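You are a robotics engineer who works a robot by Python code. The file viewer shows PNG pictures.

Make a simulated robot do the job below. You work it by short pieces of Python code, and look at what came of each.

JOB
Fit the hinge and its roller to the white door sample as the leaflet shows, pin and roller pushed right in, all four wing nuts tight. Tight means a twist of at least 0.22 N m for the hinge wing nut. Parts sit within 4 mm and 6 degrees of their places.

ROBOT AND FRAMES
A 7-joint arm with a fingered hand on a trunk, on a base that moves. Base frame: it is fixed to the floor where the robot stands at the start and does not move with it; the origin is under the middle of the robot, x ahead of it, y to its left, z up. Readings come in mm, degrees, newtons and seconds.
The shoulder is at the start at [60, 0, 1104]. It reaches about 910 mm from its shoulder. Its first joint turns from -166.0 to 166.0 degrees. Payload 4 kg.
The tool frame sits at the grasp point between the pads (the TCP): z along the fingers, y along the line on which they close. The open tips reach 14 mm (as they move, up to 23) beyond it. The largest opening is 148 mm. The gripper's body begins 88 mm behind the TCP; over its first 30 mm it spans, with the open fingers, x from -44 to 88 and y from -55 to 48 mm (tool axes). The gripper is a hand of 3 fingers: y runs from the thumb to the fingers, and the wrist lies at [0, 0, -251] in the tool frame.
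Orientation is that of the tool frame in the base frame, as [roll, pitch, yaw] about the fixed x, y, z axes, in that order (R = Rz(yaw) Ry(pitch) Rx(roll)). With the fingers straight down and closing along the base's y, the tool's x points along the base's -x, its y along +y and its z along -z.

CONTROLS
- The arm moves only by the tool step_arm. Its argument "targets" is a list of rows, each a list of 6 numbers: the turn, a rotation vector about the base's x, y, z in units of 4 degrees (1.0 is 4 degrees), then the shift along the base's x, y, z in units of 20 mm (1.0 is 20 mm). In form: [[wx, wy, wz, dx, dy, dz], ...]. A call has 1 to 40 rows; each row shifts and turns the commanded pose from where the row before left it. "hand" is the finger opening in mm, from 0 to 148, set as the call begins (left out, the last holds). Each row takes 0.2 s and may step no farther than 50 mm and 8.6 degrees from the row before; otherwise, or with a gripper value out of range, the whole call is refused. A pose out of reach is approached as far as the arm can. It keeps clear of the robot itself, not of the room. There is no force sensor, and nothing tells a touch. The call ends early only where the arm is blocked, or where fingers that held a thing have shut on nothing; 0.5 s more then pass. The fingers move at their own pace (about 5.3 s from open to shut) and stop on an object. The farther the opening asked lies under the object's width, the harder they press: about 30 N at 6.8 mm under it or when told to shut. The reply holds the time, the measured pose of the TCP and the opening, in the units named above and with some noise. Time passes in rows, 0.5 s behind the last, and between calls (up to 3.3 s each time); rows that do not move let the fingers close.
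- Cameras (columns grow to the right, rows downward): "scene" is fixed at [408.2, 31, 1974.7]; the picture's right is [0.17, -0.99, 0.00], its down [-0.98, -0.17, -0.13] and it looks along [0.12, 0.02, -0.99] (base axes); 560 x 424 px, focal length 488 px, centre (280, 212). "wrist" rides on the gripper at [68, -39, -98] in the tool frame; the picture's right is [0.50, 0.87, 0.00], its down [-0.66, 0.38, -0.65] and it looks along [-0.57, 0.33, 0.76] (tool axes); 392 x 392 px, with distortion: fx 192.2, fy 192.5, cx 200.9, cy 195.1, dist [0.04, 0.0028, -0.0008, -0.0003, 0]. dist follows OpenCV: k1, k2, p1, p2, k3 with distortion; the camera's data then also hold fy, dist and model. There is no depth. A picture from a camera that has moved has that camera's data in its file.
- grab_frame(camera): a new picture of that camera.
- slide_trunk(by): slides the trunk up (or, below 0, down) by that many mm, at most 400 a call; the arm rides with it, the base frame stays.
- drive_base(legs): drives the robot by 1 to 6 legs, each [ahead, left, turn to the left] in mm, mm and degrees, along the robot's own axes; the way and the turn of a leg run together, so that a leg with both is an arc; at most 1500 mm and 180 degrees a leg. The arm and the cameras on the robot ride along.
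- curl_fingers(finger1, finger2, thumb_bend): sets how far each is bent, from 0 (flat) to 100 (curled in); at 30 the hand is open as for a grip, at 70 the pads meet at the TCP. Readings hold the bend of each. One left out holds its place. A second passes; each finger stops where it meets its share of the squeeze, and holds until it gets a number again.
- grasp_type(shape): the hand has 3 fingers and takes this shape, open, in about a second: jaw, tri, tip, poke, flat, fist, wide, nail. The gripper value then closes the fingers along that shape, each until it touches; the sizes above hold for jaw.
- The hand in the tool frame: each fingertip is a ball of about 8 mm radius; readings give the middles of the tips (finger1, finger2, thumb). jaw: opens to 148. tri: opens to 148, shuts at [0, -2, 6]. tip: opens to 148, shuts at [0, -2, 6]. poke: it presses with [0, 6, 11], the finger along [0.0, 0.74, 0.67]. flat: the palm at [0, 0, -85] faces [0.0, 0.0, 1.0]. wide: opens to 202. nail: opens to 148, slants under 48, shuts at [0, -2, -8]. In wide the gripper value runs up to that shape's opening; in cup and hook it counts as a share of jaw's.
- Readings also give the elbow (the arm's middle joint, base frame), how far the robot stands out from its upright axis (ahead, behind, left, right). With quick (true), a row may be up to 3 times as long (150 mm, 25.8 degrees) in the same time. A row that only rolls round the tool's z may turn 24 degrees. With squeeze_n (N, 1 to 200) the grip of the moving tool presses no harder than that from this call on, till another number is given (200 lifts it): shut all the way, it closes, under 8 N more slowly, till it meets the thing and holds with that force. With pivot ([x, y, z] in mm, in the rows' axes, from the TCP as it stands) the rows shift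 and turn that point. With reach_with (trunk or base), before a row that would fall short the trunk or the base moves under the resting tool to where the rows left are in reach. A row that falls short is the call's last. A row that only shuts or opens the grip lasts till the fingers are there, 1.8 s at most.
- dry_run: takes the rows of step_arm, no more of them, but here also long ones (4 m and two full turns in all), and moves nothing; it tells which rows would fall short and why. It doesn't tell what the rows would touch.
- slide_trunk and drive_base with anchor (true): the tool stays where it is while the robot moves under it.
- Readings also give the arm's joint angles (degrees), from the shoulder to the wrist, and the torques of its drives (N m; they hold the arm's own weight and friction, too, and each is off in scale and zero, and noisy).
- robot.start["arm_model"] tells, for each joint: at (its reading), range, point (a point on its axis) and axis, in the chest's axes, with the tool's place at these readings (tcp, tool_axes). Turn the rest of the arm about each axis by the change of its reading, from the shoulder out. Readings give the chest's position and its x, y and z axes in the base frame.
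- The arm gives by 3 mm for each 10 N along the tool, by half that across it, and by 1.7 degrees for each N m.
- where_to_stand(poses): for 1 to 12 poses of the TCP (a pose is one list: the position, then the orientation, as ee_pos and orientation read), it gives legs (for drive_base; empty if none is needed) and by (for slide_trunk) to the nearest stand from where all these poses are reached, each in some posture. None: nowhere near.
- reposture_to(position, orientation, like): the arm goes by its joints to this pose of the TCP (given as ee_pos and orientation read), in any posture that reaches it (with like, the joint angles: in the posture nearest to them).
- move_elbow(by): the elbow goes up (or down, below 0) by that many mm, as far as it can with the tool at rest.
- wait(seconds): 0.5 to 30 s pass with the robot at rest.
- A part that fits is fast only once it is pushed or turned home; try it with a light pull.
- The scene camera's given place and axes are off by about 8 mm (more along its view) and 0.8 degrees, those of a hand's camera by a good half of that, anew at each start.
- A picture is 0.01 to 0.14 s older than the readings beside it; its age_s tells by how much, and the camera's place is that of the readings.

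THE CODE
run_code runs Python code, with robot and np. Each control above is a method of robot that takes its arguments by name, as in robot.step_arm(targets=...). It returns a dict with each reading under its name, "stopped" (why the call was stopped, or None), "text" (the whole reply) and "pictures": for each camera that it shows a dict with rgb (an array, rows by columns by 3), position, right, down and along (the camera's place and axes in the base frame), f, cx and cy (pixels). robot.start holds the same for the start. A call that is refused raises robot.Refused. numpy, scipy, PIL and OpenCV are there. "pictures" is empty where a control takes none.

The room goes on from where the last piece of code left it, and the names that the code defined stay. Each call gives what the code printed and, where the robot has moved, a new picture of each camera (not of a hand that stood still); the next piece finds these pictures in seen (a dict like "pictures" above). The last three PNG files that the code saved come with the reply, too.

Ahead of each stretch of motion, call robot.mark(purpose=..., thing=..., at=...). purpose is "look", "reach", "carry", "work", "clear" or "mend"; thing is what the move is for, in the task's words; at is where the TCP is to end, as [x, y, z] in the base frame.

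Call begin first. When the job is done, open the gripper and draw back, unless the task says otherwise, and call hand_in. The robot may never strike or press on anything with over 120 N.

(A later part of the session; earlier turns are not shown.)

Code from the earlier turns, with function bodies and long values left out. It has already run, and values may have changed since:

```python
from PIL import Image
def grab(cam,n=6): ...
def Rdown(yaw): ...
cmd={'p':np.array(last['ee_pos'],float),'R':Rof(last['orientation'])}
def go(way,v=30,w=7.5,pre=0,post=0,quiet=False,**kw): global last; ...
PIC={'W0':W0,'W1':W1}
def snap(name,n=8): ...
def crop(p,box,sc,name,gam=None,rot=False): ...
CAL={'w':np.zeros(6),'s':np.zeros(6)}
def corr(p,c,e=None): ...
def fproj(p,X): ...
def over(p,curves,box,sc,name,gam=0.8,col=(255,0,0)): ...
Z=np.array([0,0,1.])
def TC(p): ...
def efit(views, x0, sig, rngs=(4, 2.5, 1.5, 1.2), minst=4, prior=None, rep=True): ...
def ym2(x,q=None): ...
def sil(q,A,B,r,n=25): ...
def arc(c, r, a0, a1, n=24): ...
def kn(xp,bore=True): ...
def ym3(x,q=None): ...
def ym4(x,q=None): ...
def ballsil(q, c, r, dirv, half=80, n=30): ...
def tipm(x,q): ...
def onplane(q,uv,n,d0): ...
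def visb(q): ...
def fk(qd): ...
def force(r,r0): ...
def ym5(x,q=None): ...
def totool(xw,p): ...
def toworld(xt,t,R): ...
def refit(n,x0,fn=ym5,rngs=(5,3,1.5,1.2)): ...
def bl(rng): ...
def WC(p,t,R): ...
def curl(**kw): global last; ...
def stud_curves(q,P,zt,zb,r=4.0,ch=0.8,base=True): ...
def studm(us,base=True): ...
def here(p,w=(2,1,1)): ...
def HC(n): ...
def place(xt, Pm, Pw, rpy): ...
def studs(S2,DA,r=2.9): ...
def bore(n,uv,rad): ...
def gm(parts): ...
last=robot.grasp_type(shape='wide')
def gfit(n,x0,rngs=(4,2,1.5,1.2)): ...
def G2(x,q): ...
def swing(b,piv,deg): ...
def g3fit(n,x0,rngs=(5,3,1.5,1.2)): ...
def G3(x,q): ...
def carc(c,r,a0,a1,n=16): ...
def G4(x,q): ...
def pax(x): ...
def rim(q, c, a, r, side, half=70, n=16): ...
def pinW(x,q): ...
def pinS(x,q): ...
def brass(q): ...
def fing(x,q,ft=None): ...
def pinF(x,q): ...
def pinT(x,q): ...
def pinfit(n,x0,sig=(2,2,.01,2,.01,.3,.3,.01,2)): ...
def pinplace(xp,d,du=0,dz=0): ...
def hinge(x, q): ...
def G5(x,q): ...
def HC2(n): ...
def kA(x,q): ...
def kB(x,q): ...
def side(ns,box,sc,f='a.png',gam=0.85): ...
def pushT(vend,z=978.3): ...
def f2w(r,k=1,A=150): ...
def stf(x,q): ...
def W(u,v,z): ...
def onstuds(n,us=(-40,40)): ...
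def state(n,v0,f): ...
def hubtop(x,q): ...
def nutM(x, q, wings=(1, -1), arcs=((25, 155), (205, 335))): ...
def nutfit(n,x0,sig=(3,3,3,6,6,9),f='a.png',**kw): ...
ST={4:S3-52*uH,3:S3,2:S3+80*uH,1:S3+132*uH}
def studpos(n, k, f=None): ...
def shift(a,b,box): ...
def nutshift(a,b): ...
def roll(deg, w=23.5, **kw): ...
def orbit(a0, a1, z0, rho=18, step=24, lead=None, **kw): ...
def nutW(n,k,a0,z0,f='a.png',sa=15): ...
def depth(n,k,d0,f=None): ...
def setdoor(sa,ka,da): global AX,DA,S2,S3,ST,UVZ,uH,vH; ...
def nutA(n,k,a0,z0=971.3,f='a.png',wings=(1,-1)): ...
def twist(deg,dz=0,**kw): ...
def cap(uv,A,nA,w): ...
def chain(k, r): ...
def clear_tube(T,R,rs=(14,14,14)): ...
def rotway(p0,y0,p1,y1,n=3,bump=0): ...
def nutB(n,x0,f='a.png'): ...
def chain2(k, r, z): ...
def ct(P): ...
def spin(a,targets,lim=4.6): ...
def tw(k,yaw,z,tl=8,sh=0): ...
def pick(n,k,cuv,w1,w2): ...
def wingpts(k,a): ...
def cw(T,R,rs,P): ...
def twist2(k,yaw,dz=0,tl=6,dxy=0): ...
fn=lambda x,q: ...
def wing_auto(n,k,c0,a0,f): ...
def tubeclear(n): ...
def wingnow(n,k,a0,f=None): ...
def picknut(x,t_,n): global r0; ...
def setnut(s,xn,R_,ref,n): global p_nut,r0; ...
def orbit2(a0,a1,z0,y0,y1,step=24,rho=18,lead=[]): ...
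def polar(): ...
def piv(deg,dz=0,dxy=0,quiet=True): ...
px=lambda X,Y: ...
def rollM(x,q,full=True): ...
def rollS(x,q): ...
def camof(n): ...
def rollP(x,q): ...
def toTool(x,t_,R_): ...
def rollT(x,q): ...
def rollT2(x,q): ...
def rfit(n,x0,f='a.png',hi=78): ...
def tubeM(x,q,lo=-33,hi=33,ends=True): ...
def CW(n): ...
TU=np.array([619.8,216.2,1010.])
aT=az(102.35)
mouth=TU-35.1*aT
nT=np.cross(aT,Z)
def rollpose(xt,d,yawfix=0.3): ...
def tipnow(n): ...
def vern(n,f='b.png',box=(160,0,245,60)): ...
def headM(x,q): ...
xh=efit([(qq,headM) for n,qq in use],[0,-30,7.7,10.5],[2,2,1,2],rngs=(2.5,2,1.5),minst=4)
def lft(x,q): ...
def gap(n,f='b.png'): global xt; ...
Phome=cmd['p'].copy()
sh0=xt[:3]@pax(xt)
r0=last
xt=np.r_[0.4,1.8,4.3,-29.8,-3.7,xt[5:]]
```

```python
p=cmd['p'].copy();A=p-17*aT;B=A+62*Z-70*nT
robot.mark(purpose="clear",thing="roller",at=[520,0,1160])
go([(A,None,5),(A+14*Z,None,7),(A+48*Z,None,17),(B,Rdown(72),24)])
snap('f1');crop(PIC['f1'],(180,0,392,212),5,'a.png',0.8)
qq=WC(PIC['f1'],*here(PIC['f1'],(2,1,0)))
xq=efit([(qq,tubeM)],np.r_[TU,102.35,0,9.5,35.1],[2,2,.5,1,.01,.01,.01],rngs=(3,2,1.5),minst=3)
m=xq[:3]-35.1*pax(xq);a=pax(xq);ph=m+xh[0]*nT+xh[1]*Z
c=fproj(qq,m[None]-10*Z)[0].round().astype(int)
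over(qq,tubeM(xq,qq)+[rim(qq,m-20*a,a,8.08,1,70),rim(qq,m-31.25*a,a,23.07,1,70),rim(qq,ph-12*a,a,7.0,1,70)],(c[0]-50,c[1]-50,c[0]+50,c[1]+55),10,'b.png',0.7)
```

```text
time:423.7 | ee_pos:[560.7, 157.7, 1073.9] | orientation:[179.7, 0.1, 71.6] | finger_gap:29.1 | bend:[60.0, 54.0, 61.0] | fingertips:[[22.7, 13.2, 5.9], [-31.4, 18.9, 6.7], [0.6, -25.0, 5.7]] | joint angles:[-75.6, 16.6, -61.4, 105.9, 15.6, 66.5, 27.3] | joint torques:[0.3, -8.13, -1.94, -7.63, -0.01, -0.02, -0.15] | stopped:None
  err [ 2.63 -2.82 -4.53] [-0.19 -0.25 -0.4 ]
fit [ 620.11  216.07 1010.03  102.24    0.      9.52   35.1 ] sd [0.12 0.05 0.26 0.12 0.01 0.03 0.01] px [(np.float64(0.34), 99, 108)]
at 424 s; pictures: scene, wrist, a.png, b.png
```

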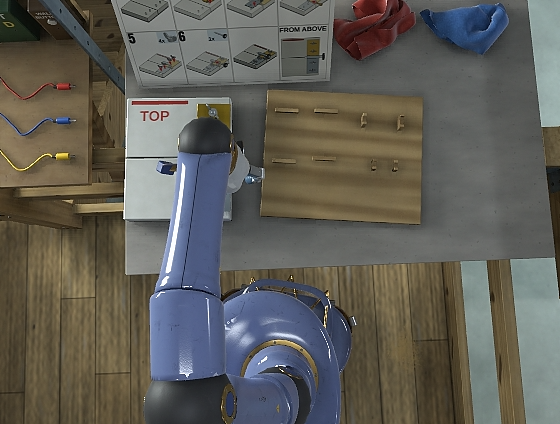

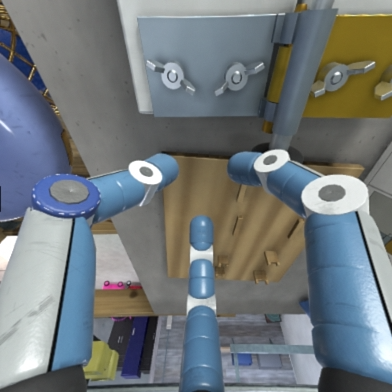

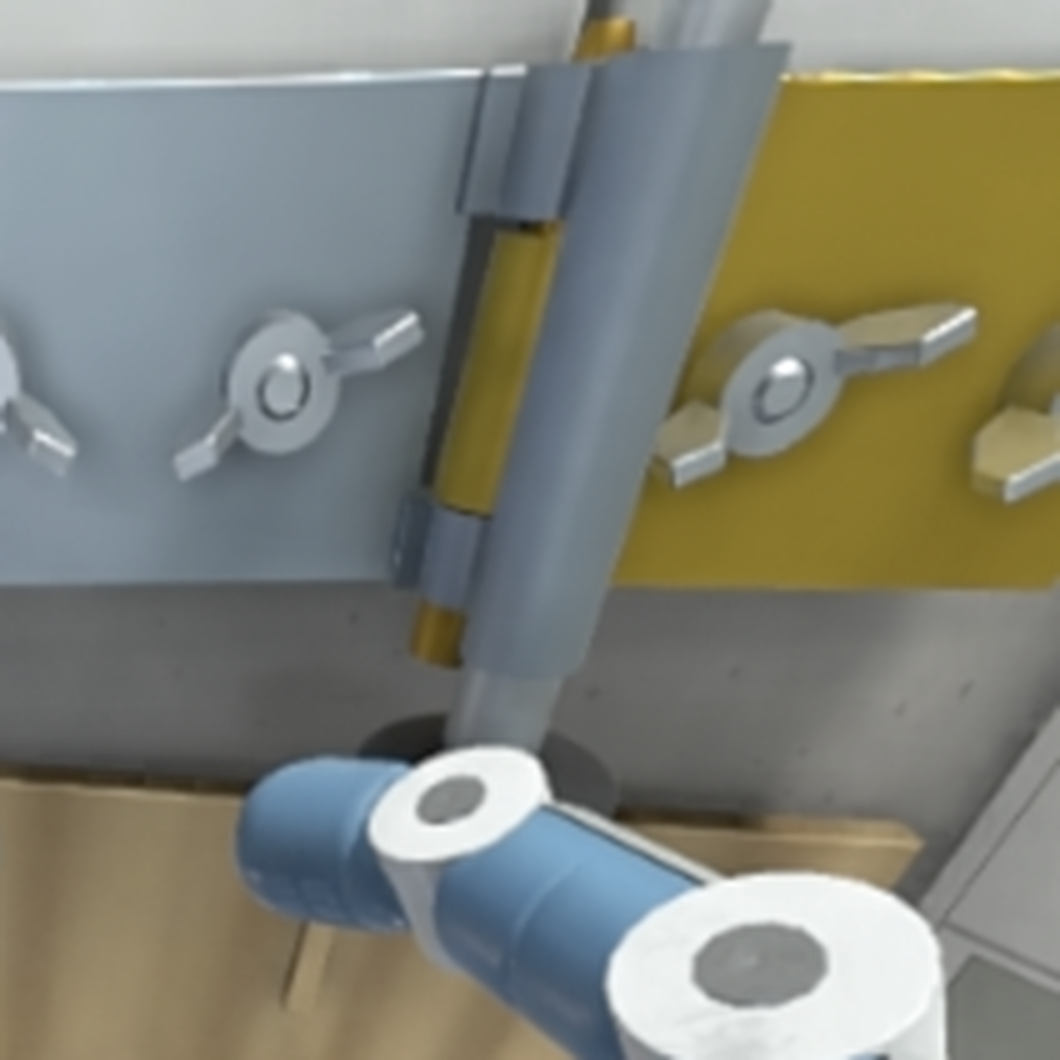

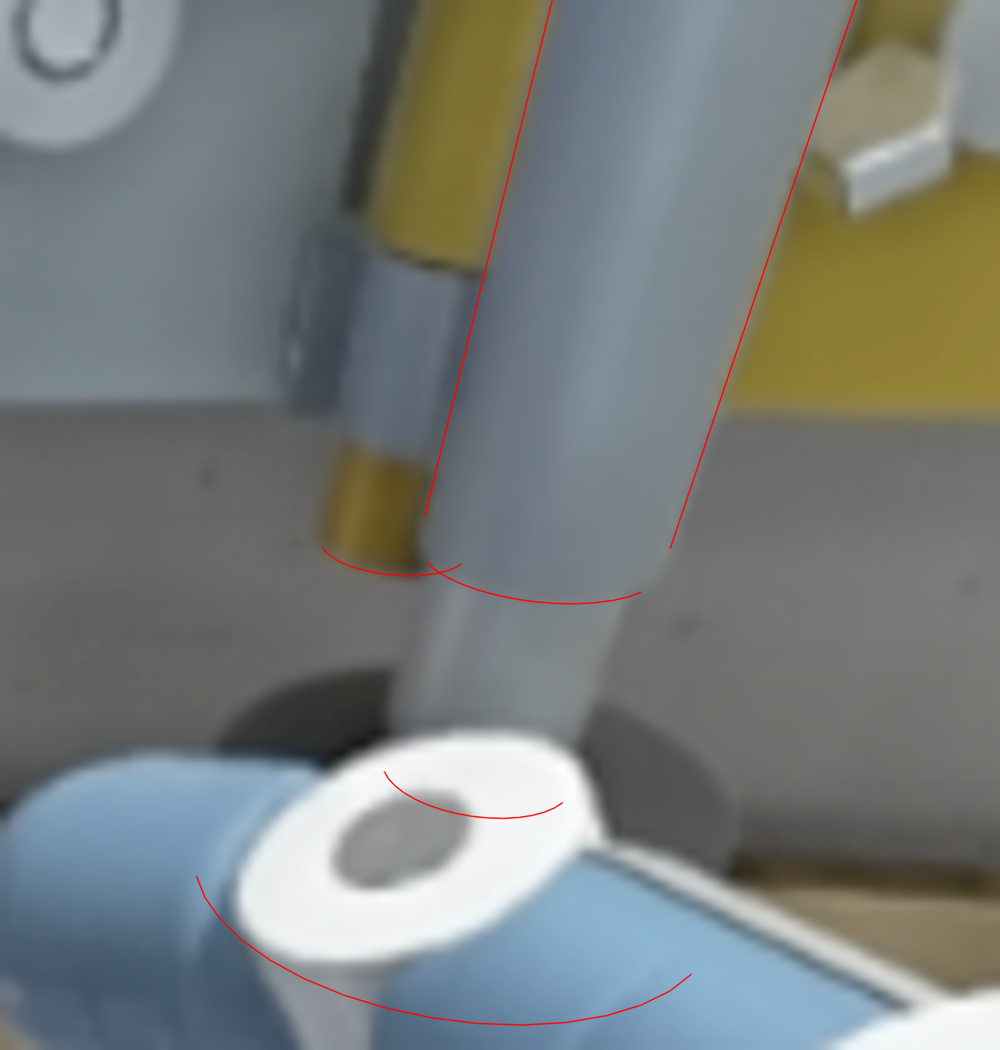

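```python
for k,a0,n in ((4,-19,'r15'),(3,38,'r15'),(2,37,'r15'),(1,48,'r15')): print(k,nutA(n,k,a0,971.4,None))
robot.mark(purpose="clear",thing="roller",at=[570,-90,1130])
go([(np.array([570,-90,1134.]),None,32)],hand=100,squeeze_n=200)
sc=grab('scene',12);PIC['scF']=sc;crop(sc,(110,10,340,235),5,'a.png',0.85)
a0=robot.start['pictures']['scene']['rgb'];Image.fromarray(np.hstack([a0,sc['rgb']])).resize((1680,636),Image.LANCZOS).save('b.png')
qs=corr(sc,CAL['s']);crop(sc,(175,125,260,185),12,'c.png',0.8)
```

```text
fit [526.93 198.96 -19.05] sd [0.08 0.07 0.56] px [(np.float64(0.38), 49, 64)]
4 [526.93 198.96 -19.05]
fit [579.21 208.64  39.56] sd [0.07 0.06 0.25] px [(np.float64(0.34), 64, 64)]
3 [579.21 208.64  39.56]
fit [659.82 223.49  40.3 ] sd [0.07 0.06 0.24] px [(np.float64(0.18), 61, 64)]
2 [659.82 223.49  40.3 ]
fit [711.91 233.07  49.95] sd [0.07 0.08 0.45] px [(np.float64(0.21), 47, 64)]
1 [711.91 233.07  49.95]
time:425.9 | ee_pos:[571.3, -94.1, 1131.1] | orientation:[179.8, -0.1, 71.7] | finger_gap:100.0 | bend:[43.0, 43.0, 43.0] | fingertips:[[50.8, 29.2, 5.6], [-50.5, 29.6, 5.9], [-0.3, -57.4, 6.0]] | joint angles:[-47.3, 12.0, -69.8, 100.9, 11.7, 75.0, -6.9] | joint torques:[0.56, -5.67, -1.46, -8.02, -0.04, -0.05, -0.1] | stopped:None
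  err [ 1.3 -4.1 -2.9] [ 0.03 -0.22 -0.3 ]
at 426 s; pictures: scene, wrist, a.png, b.png, c.png
```

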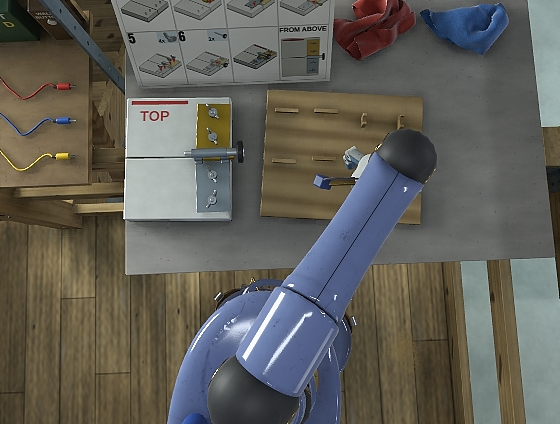

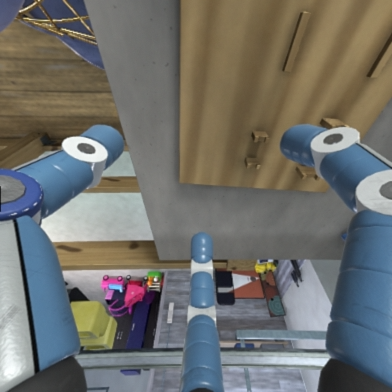

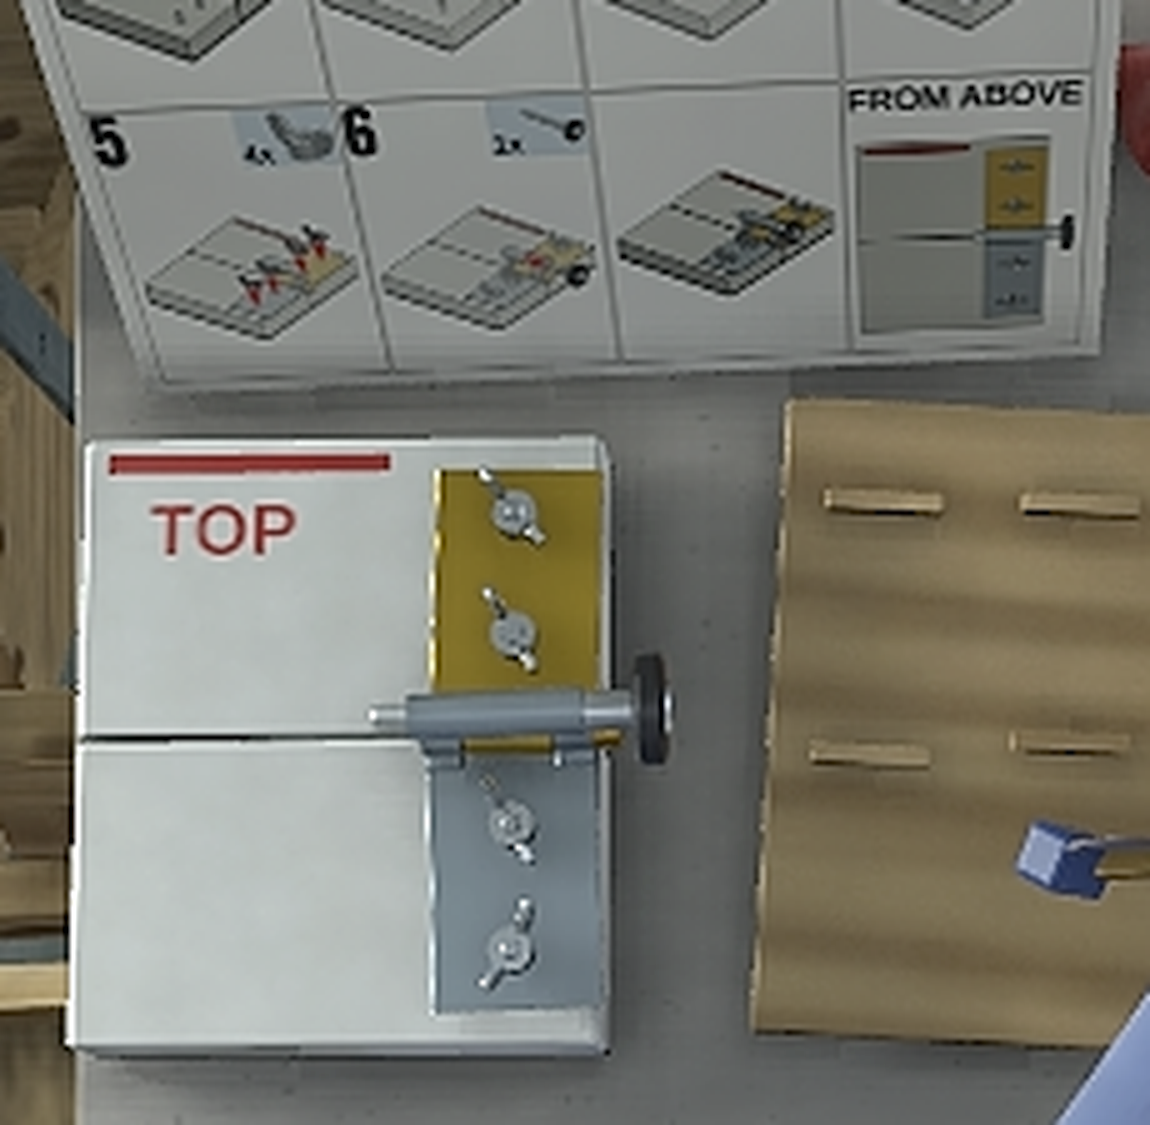

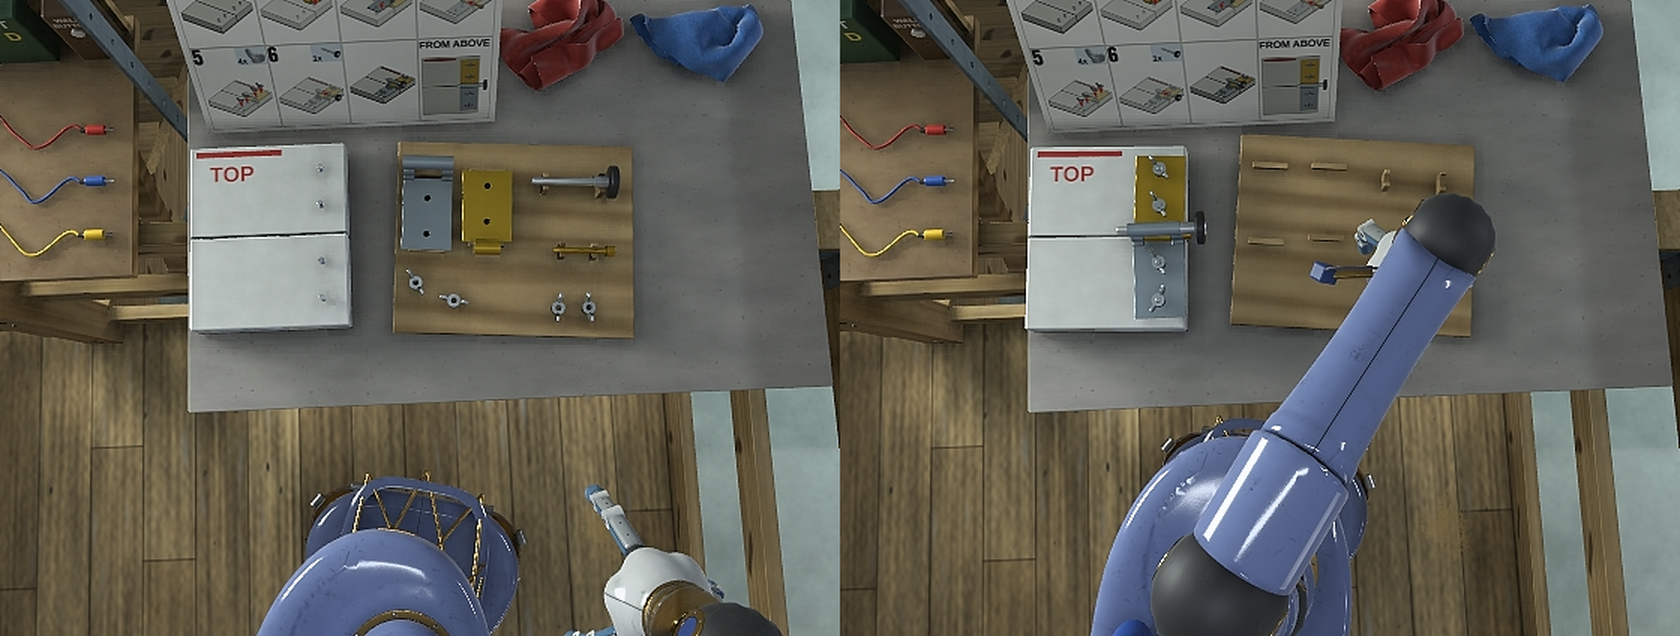

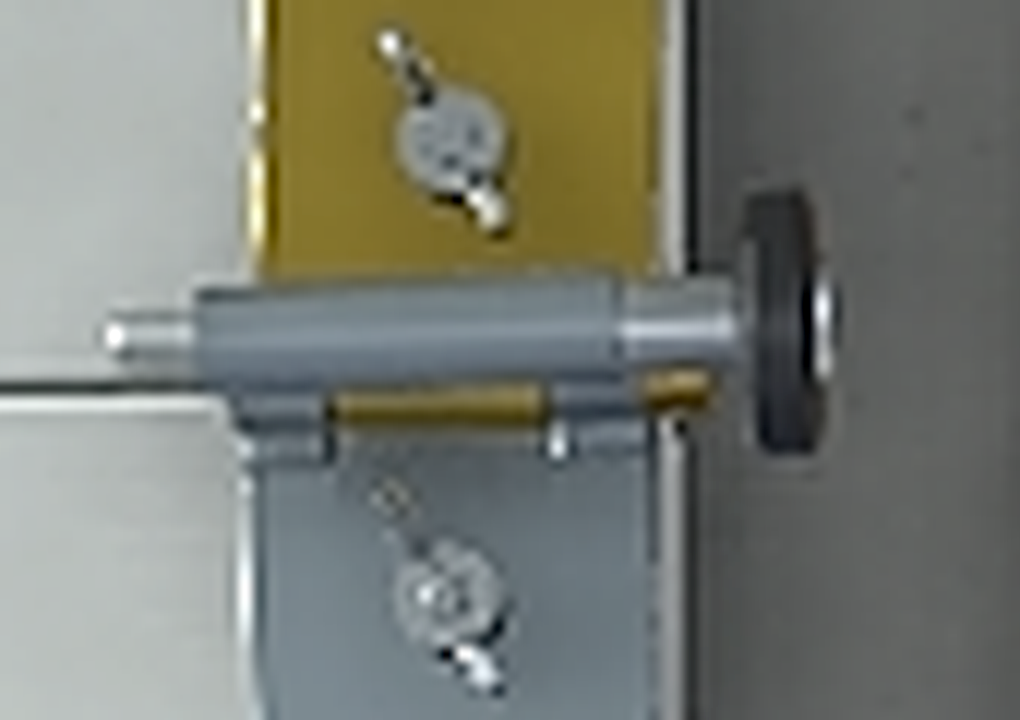

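```python
import io,contextlib
for k,a0,ns in ((2,37,['n3i','n4c','n4h','n4m','r9','r13','r14','f1']),(3,38,['N40','r9','r13','r14','f1']),(4,-19,['r10','r15','f1']),(1,48,['n4m','r10','r15'])):
    out=[]
    for n in ns:
        with contextlib.redirect_stdout(io.StringIO()):
            qq=HC(n);xx=efit([(qq,lambda x,q:nutM(np.r_[x[:3],0,0,x[3]],q))],np.r_[ST[k][:2],971.4,a0],[2,2,1,10],rngs=(3,2,1.5,1.2),minst=3)
        out.append((n,round(float(xx[3]),1)))
    print(k,out)
```

```text
2 [('n3i', 37.0), ('n4c', 38.1), ('n4h', 38.6), ('n4m', 40.5), ('r9', 40.2), ('r13', 40.2), ('r14', 40.1), ('f1', 40.0)]
3 [('N40', 38.1), ('r9', 39.7), ('r13', 39.5), ('r14', 39.3), ('f1', 39.6)]
4 [('r10', -20.9), ('r15', -18.2), ('f1', -19.0)]
1 [('n4m', 48.1), ('r10', 49.8), ('r15', 50.3)]
at 426 s; pictures: none, as the robot has not moved
```

Request:
hand_in()

```text
Handed in.
```

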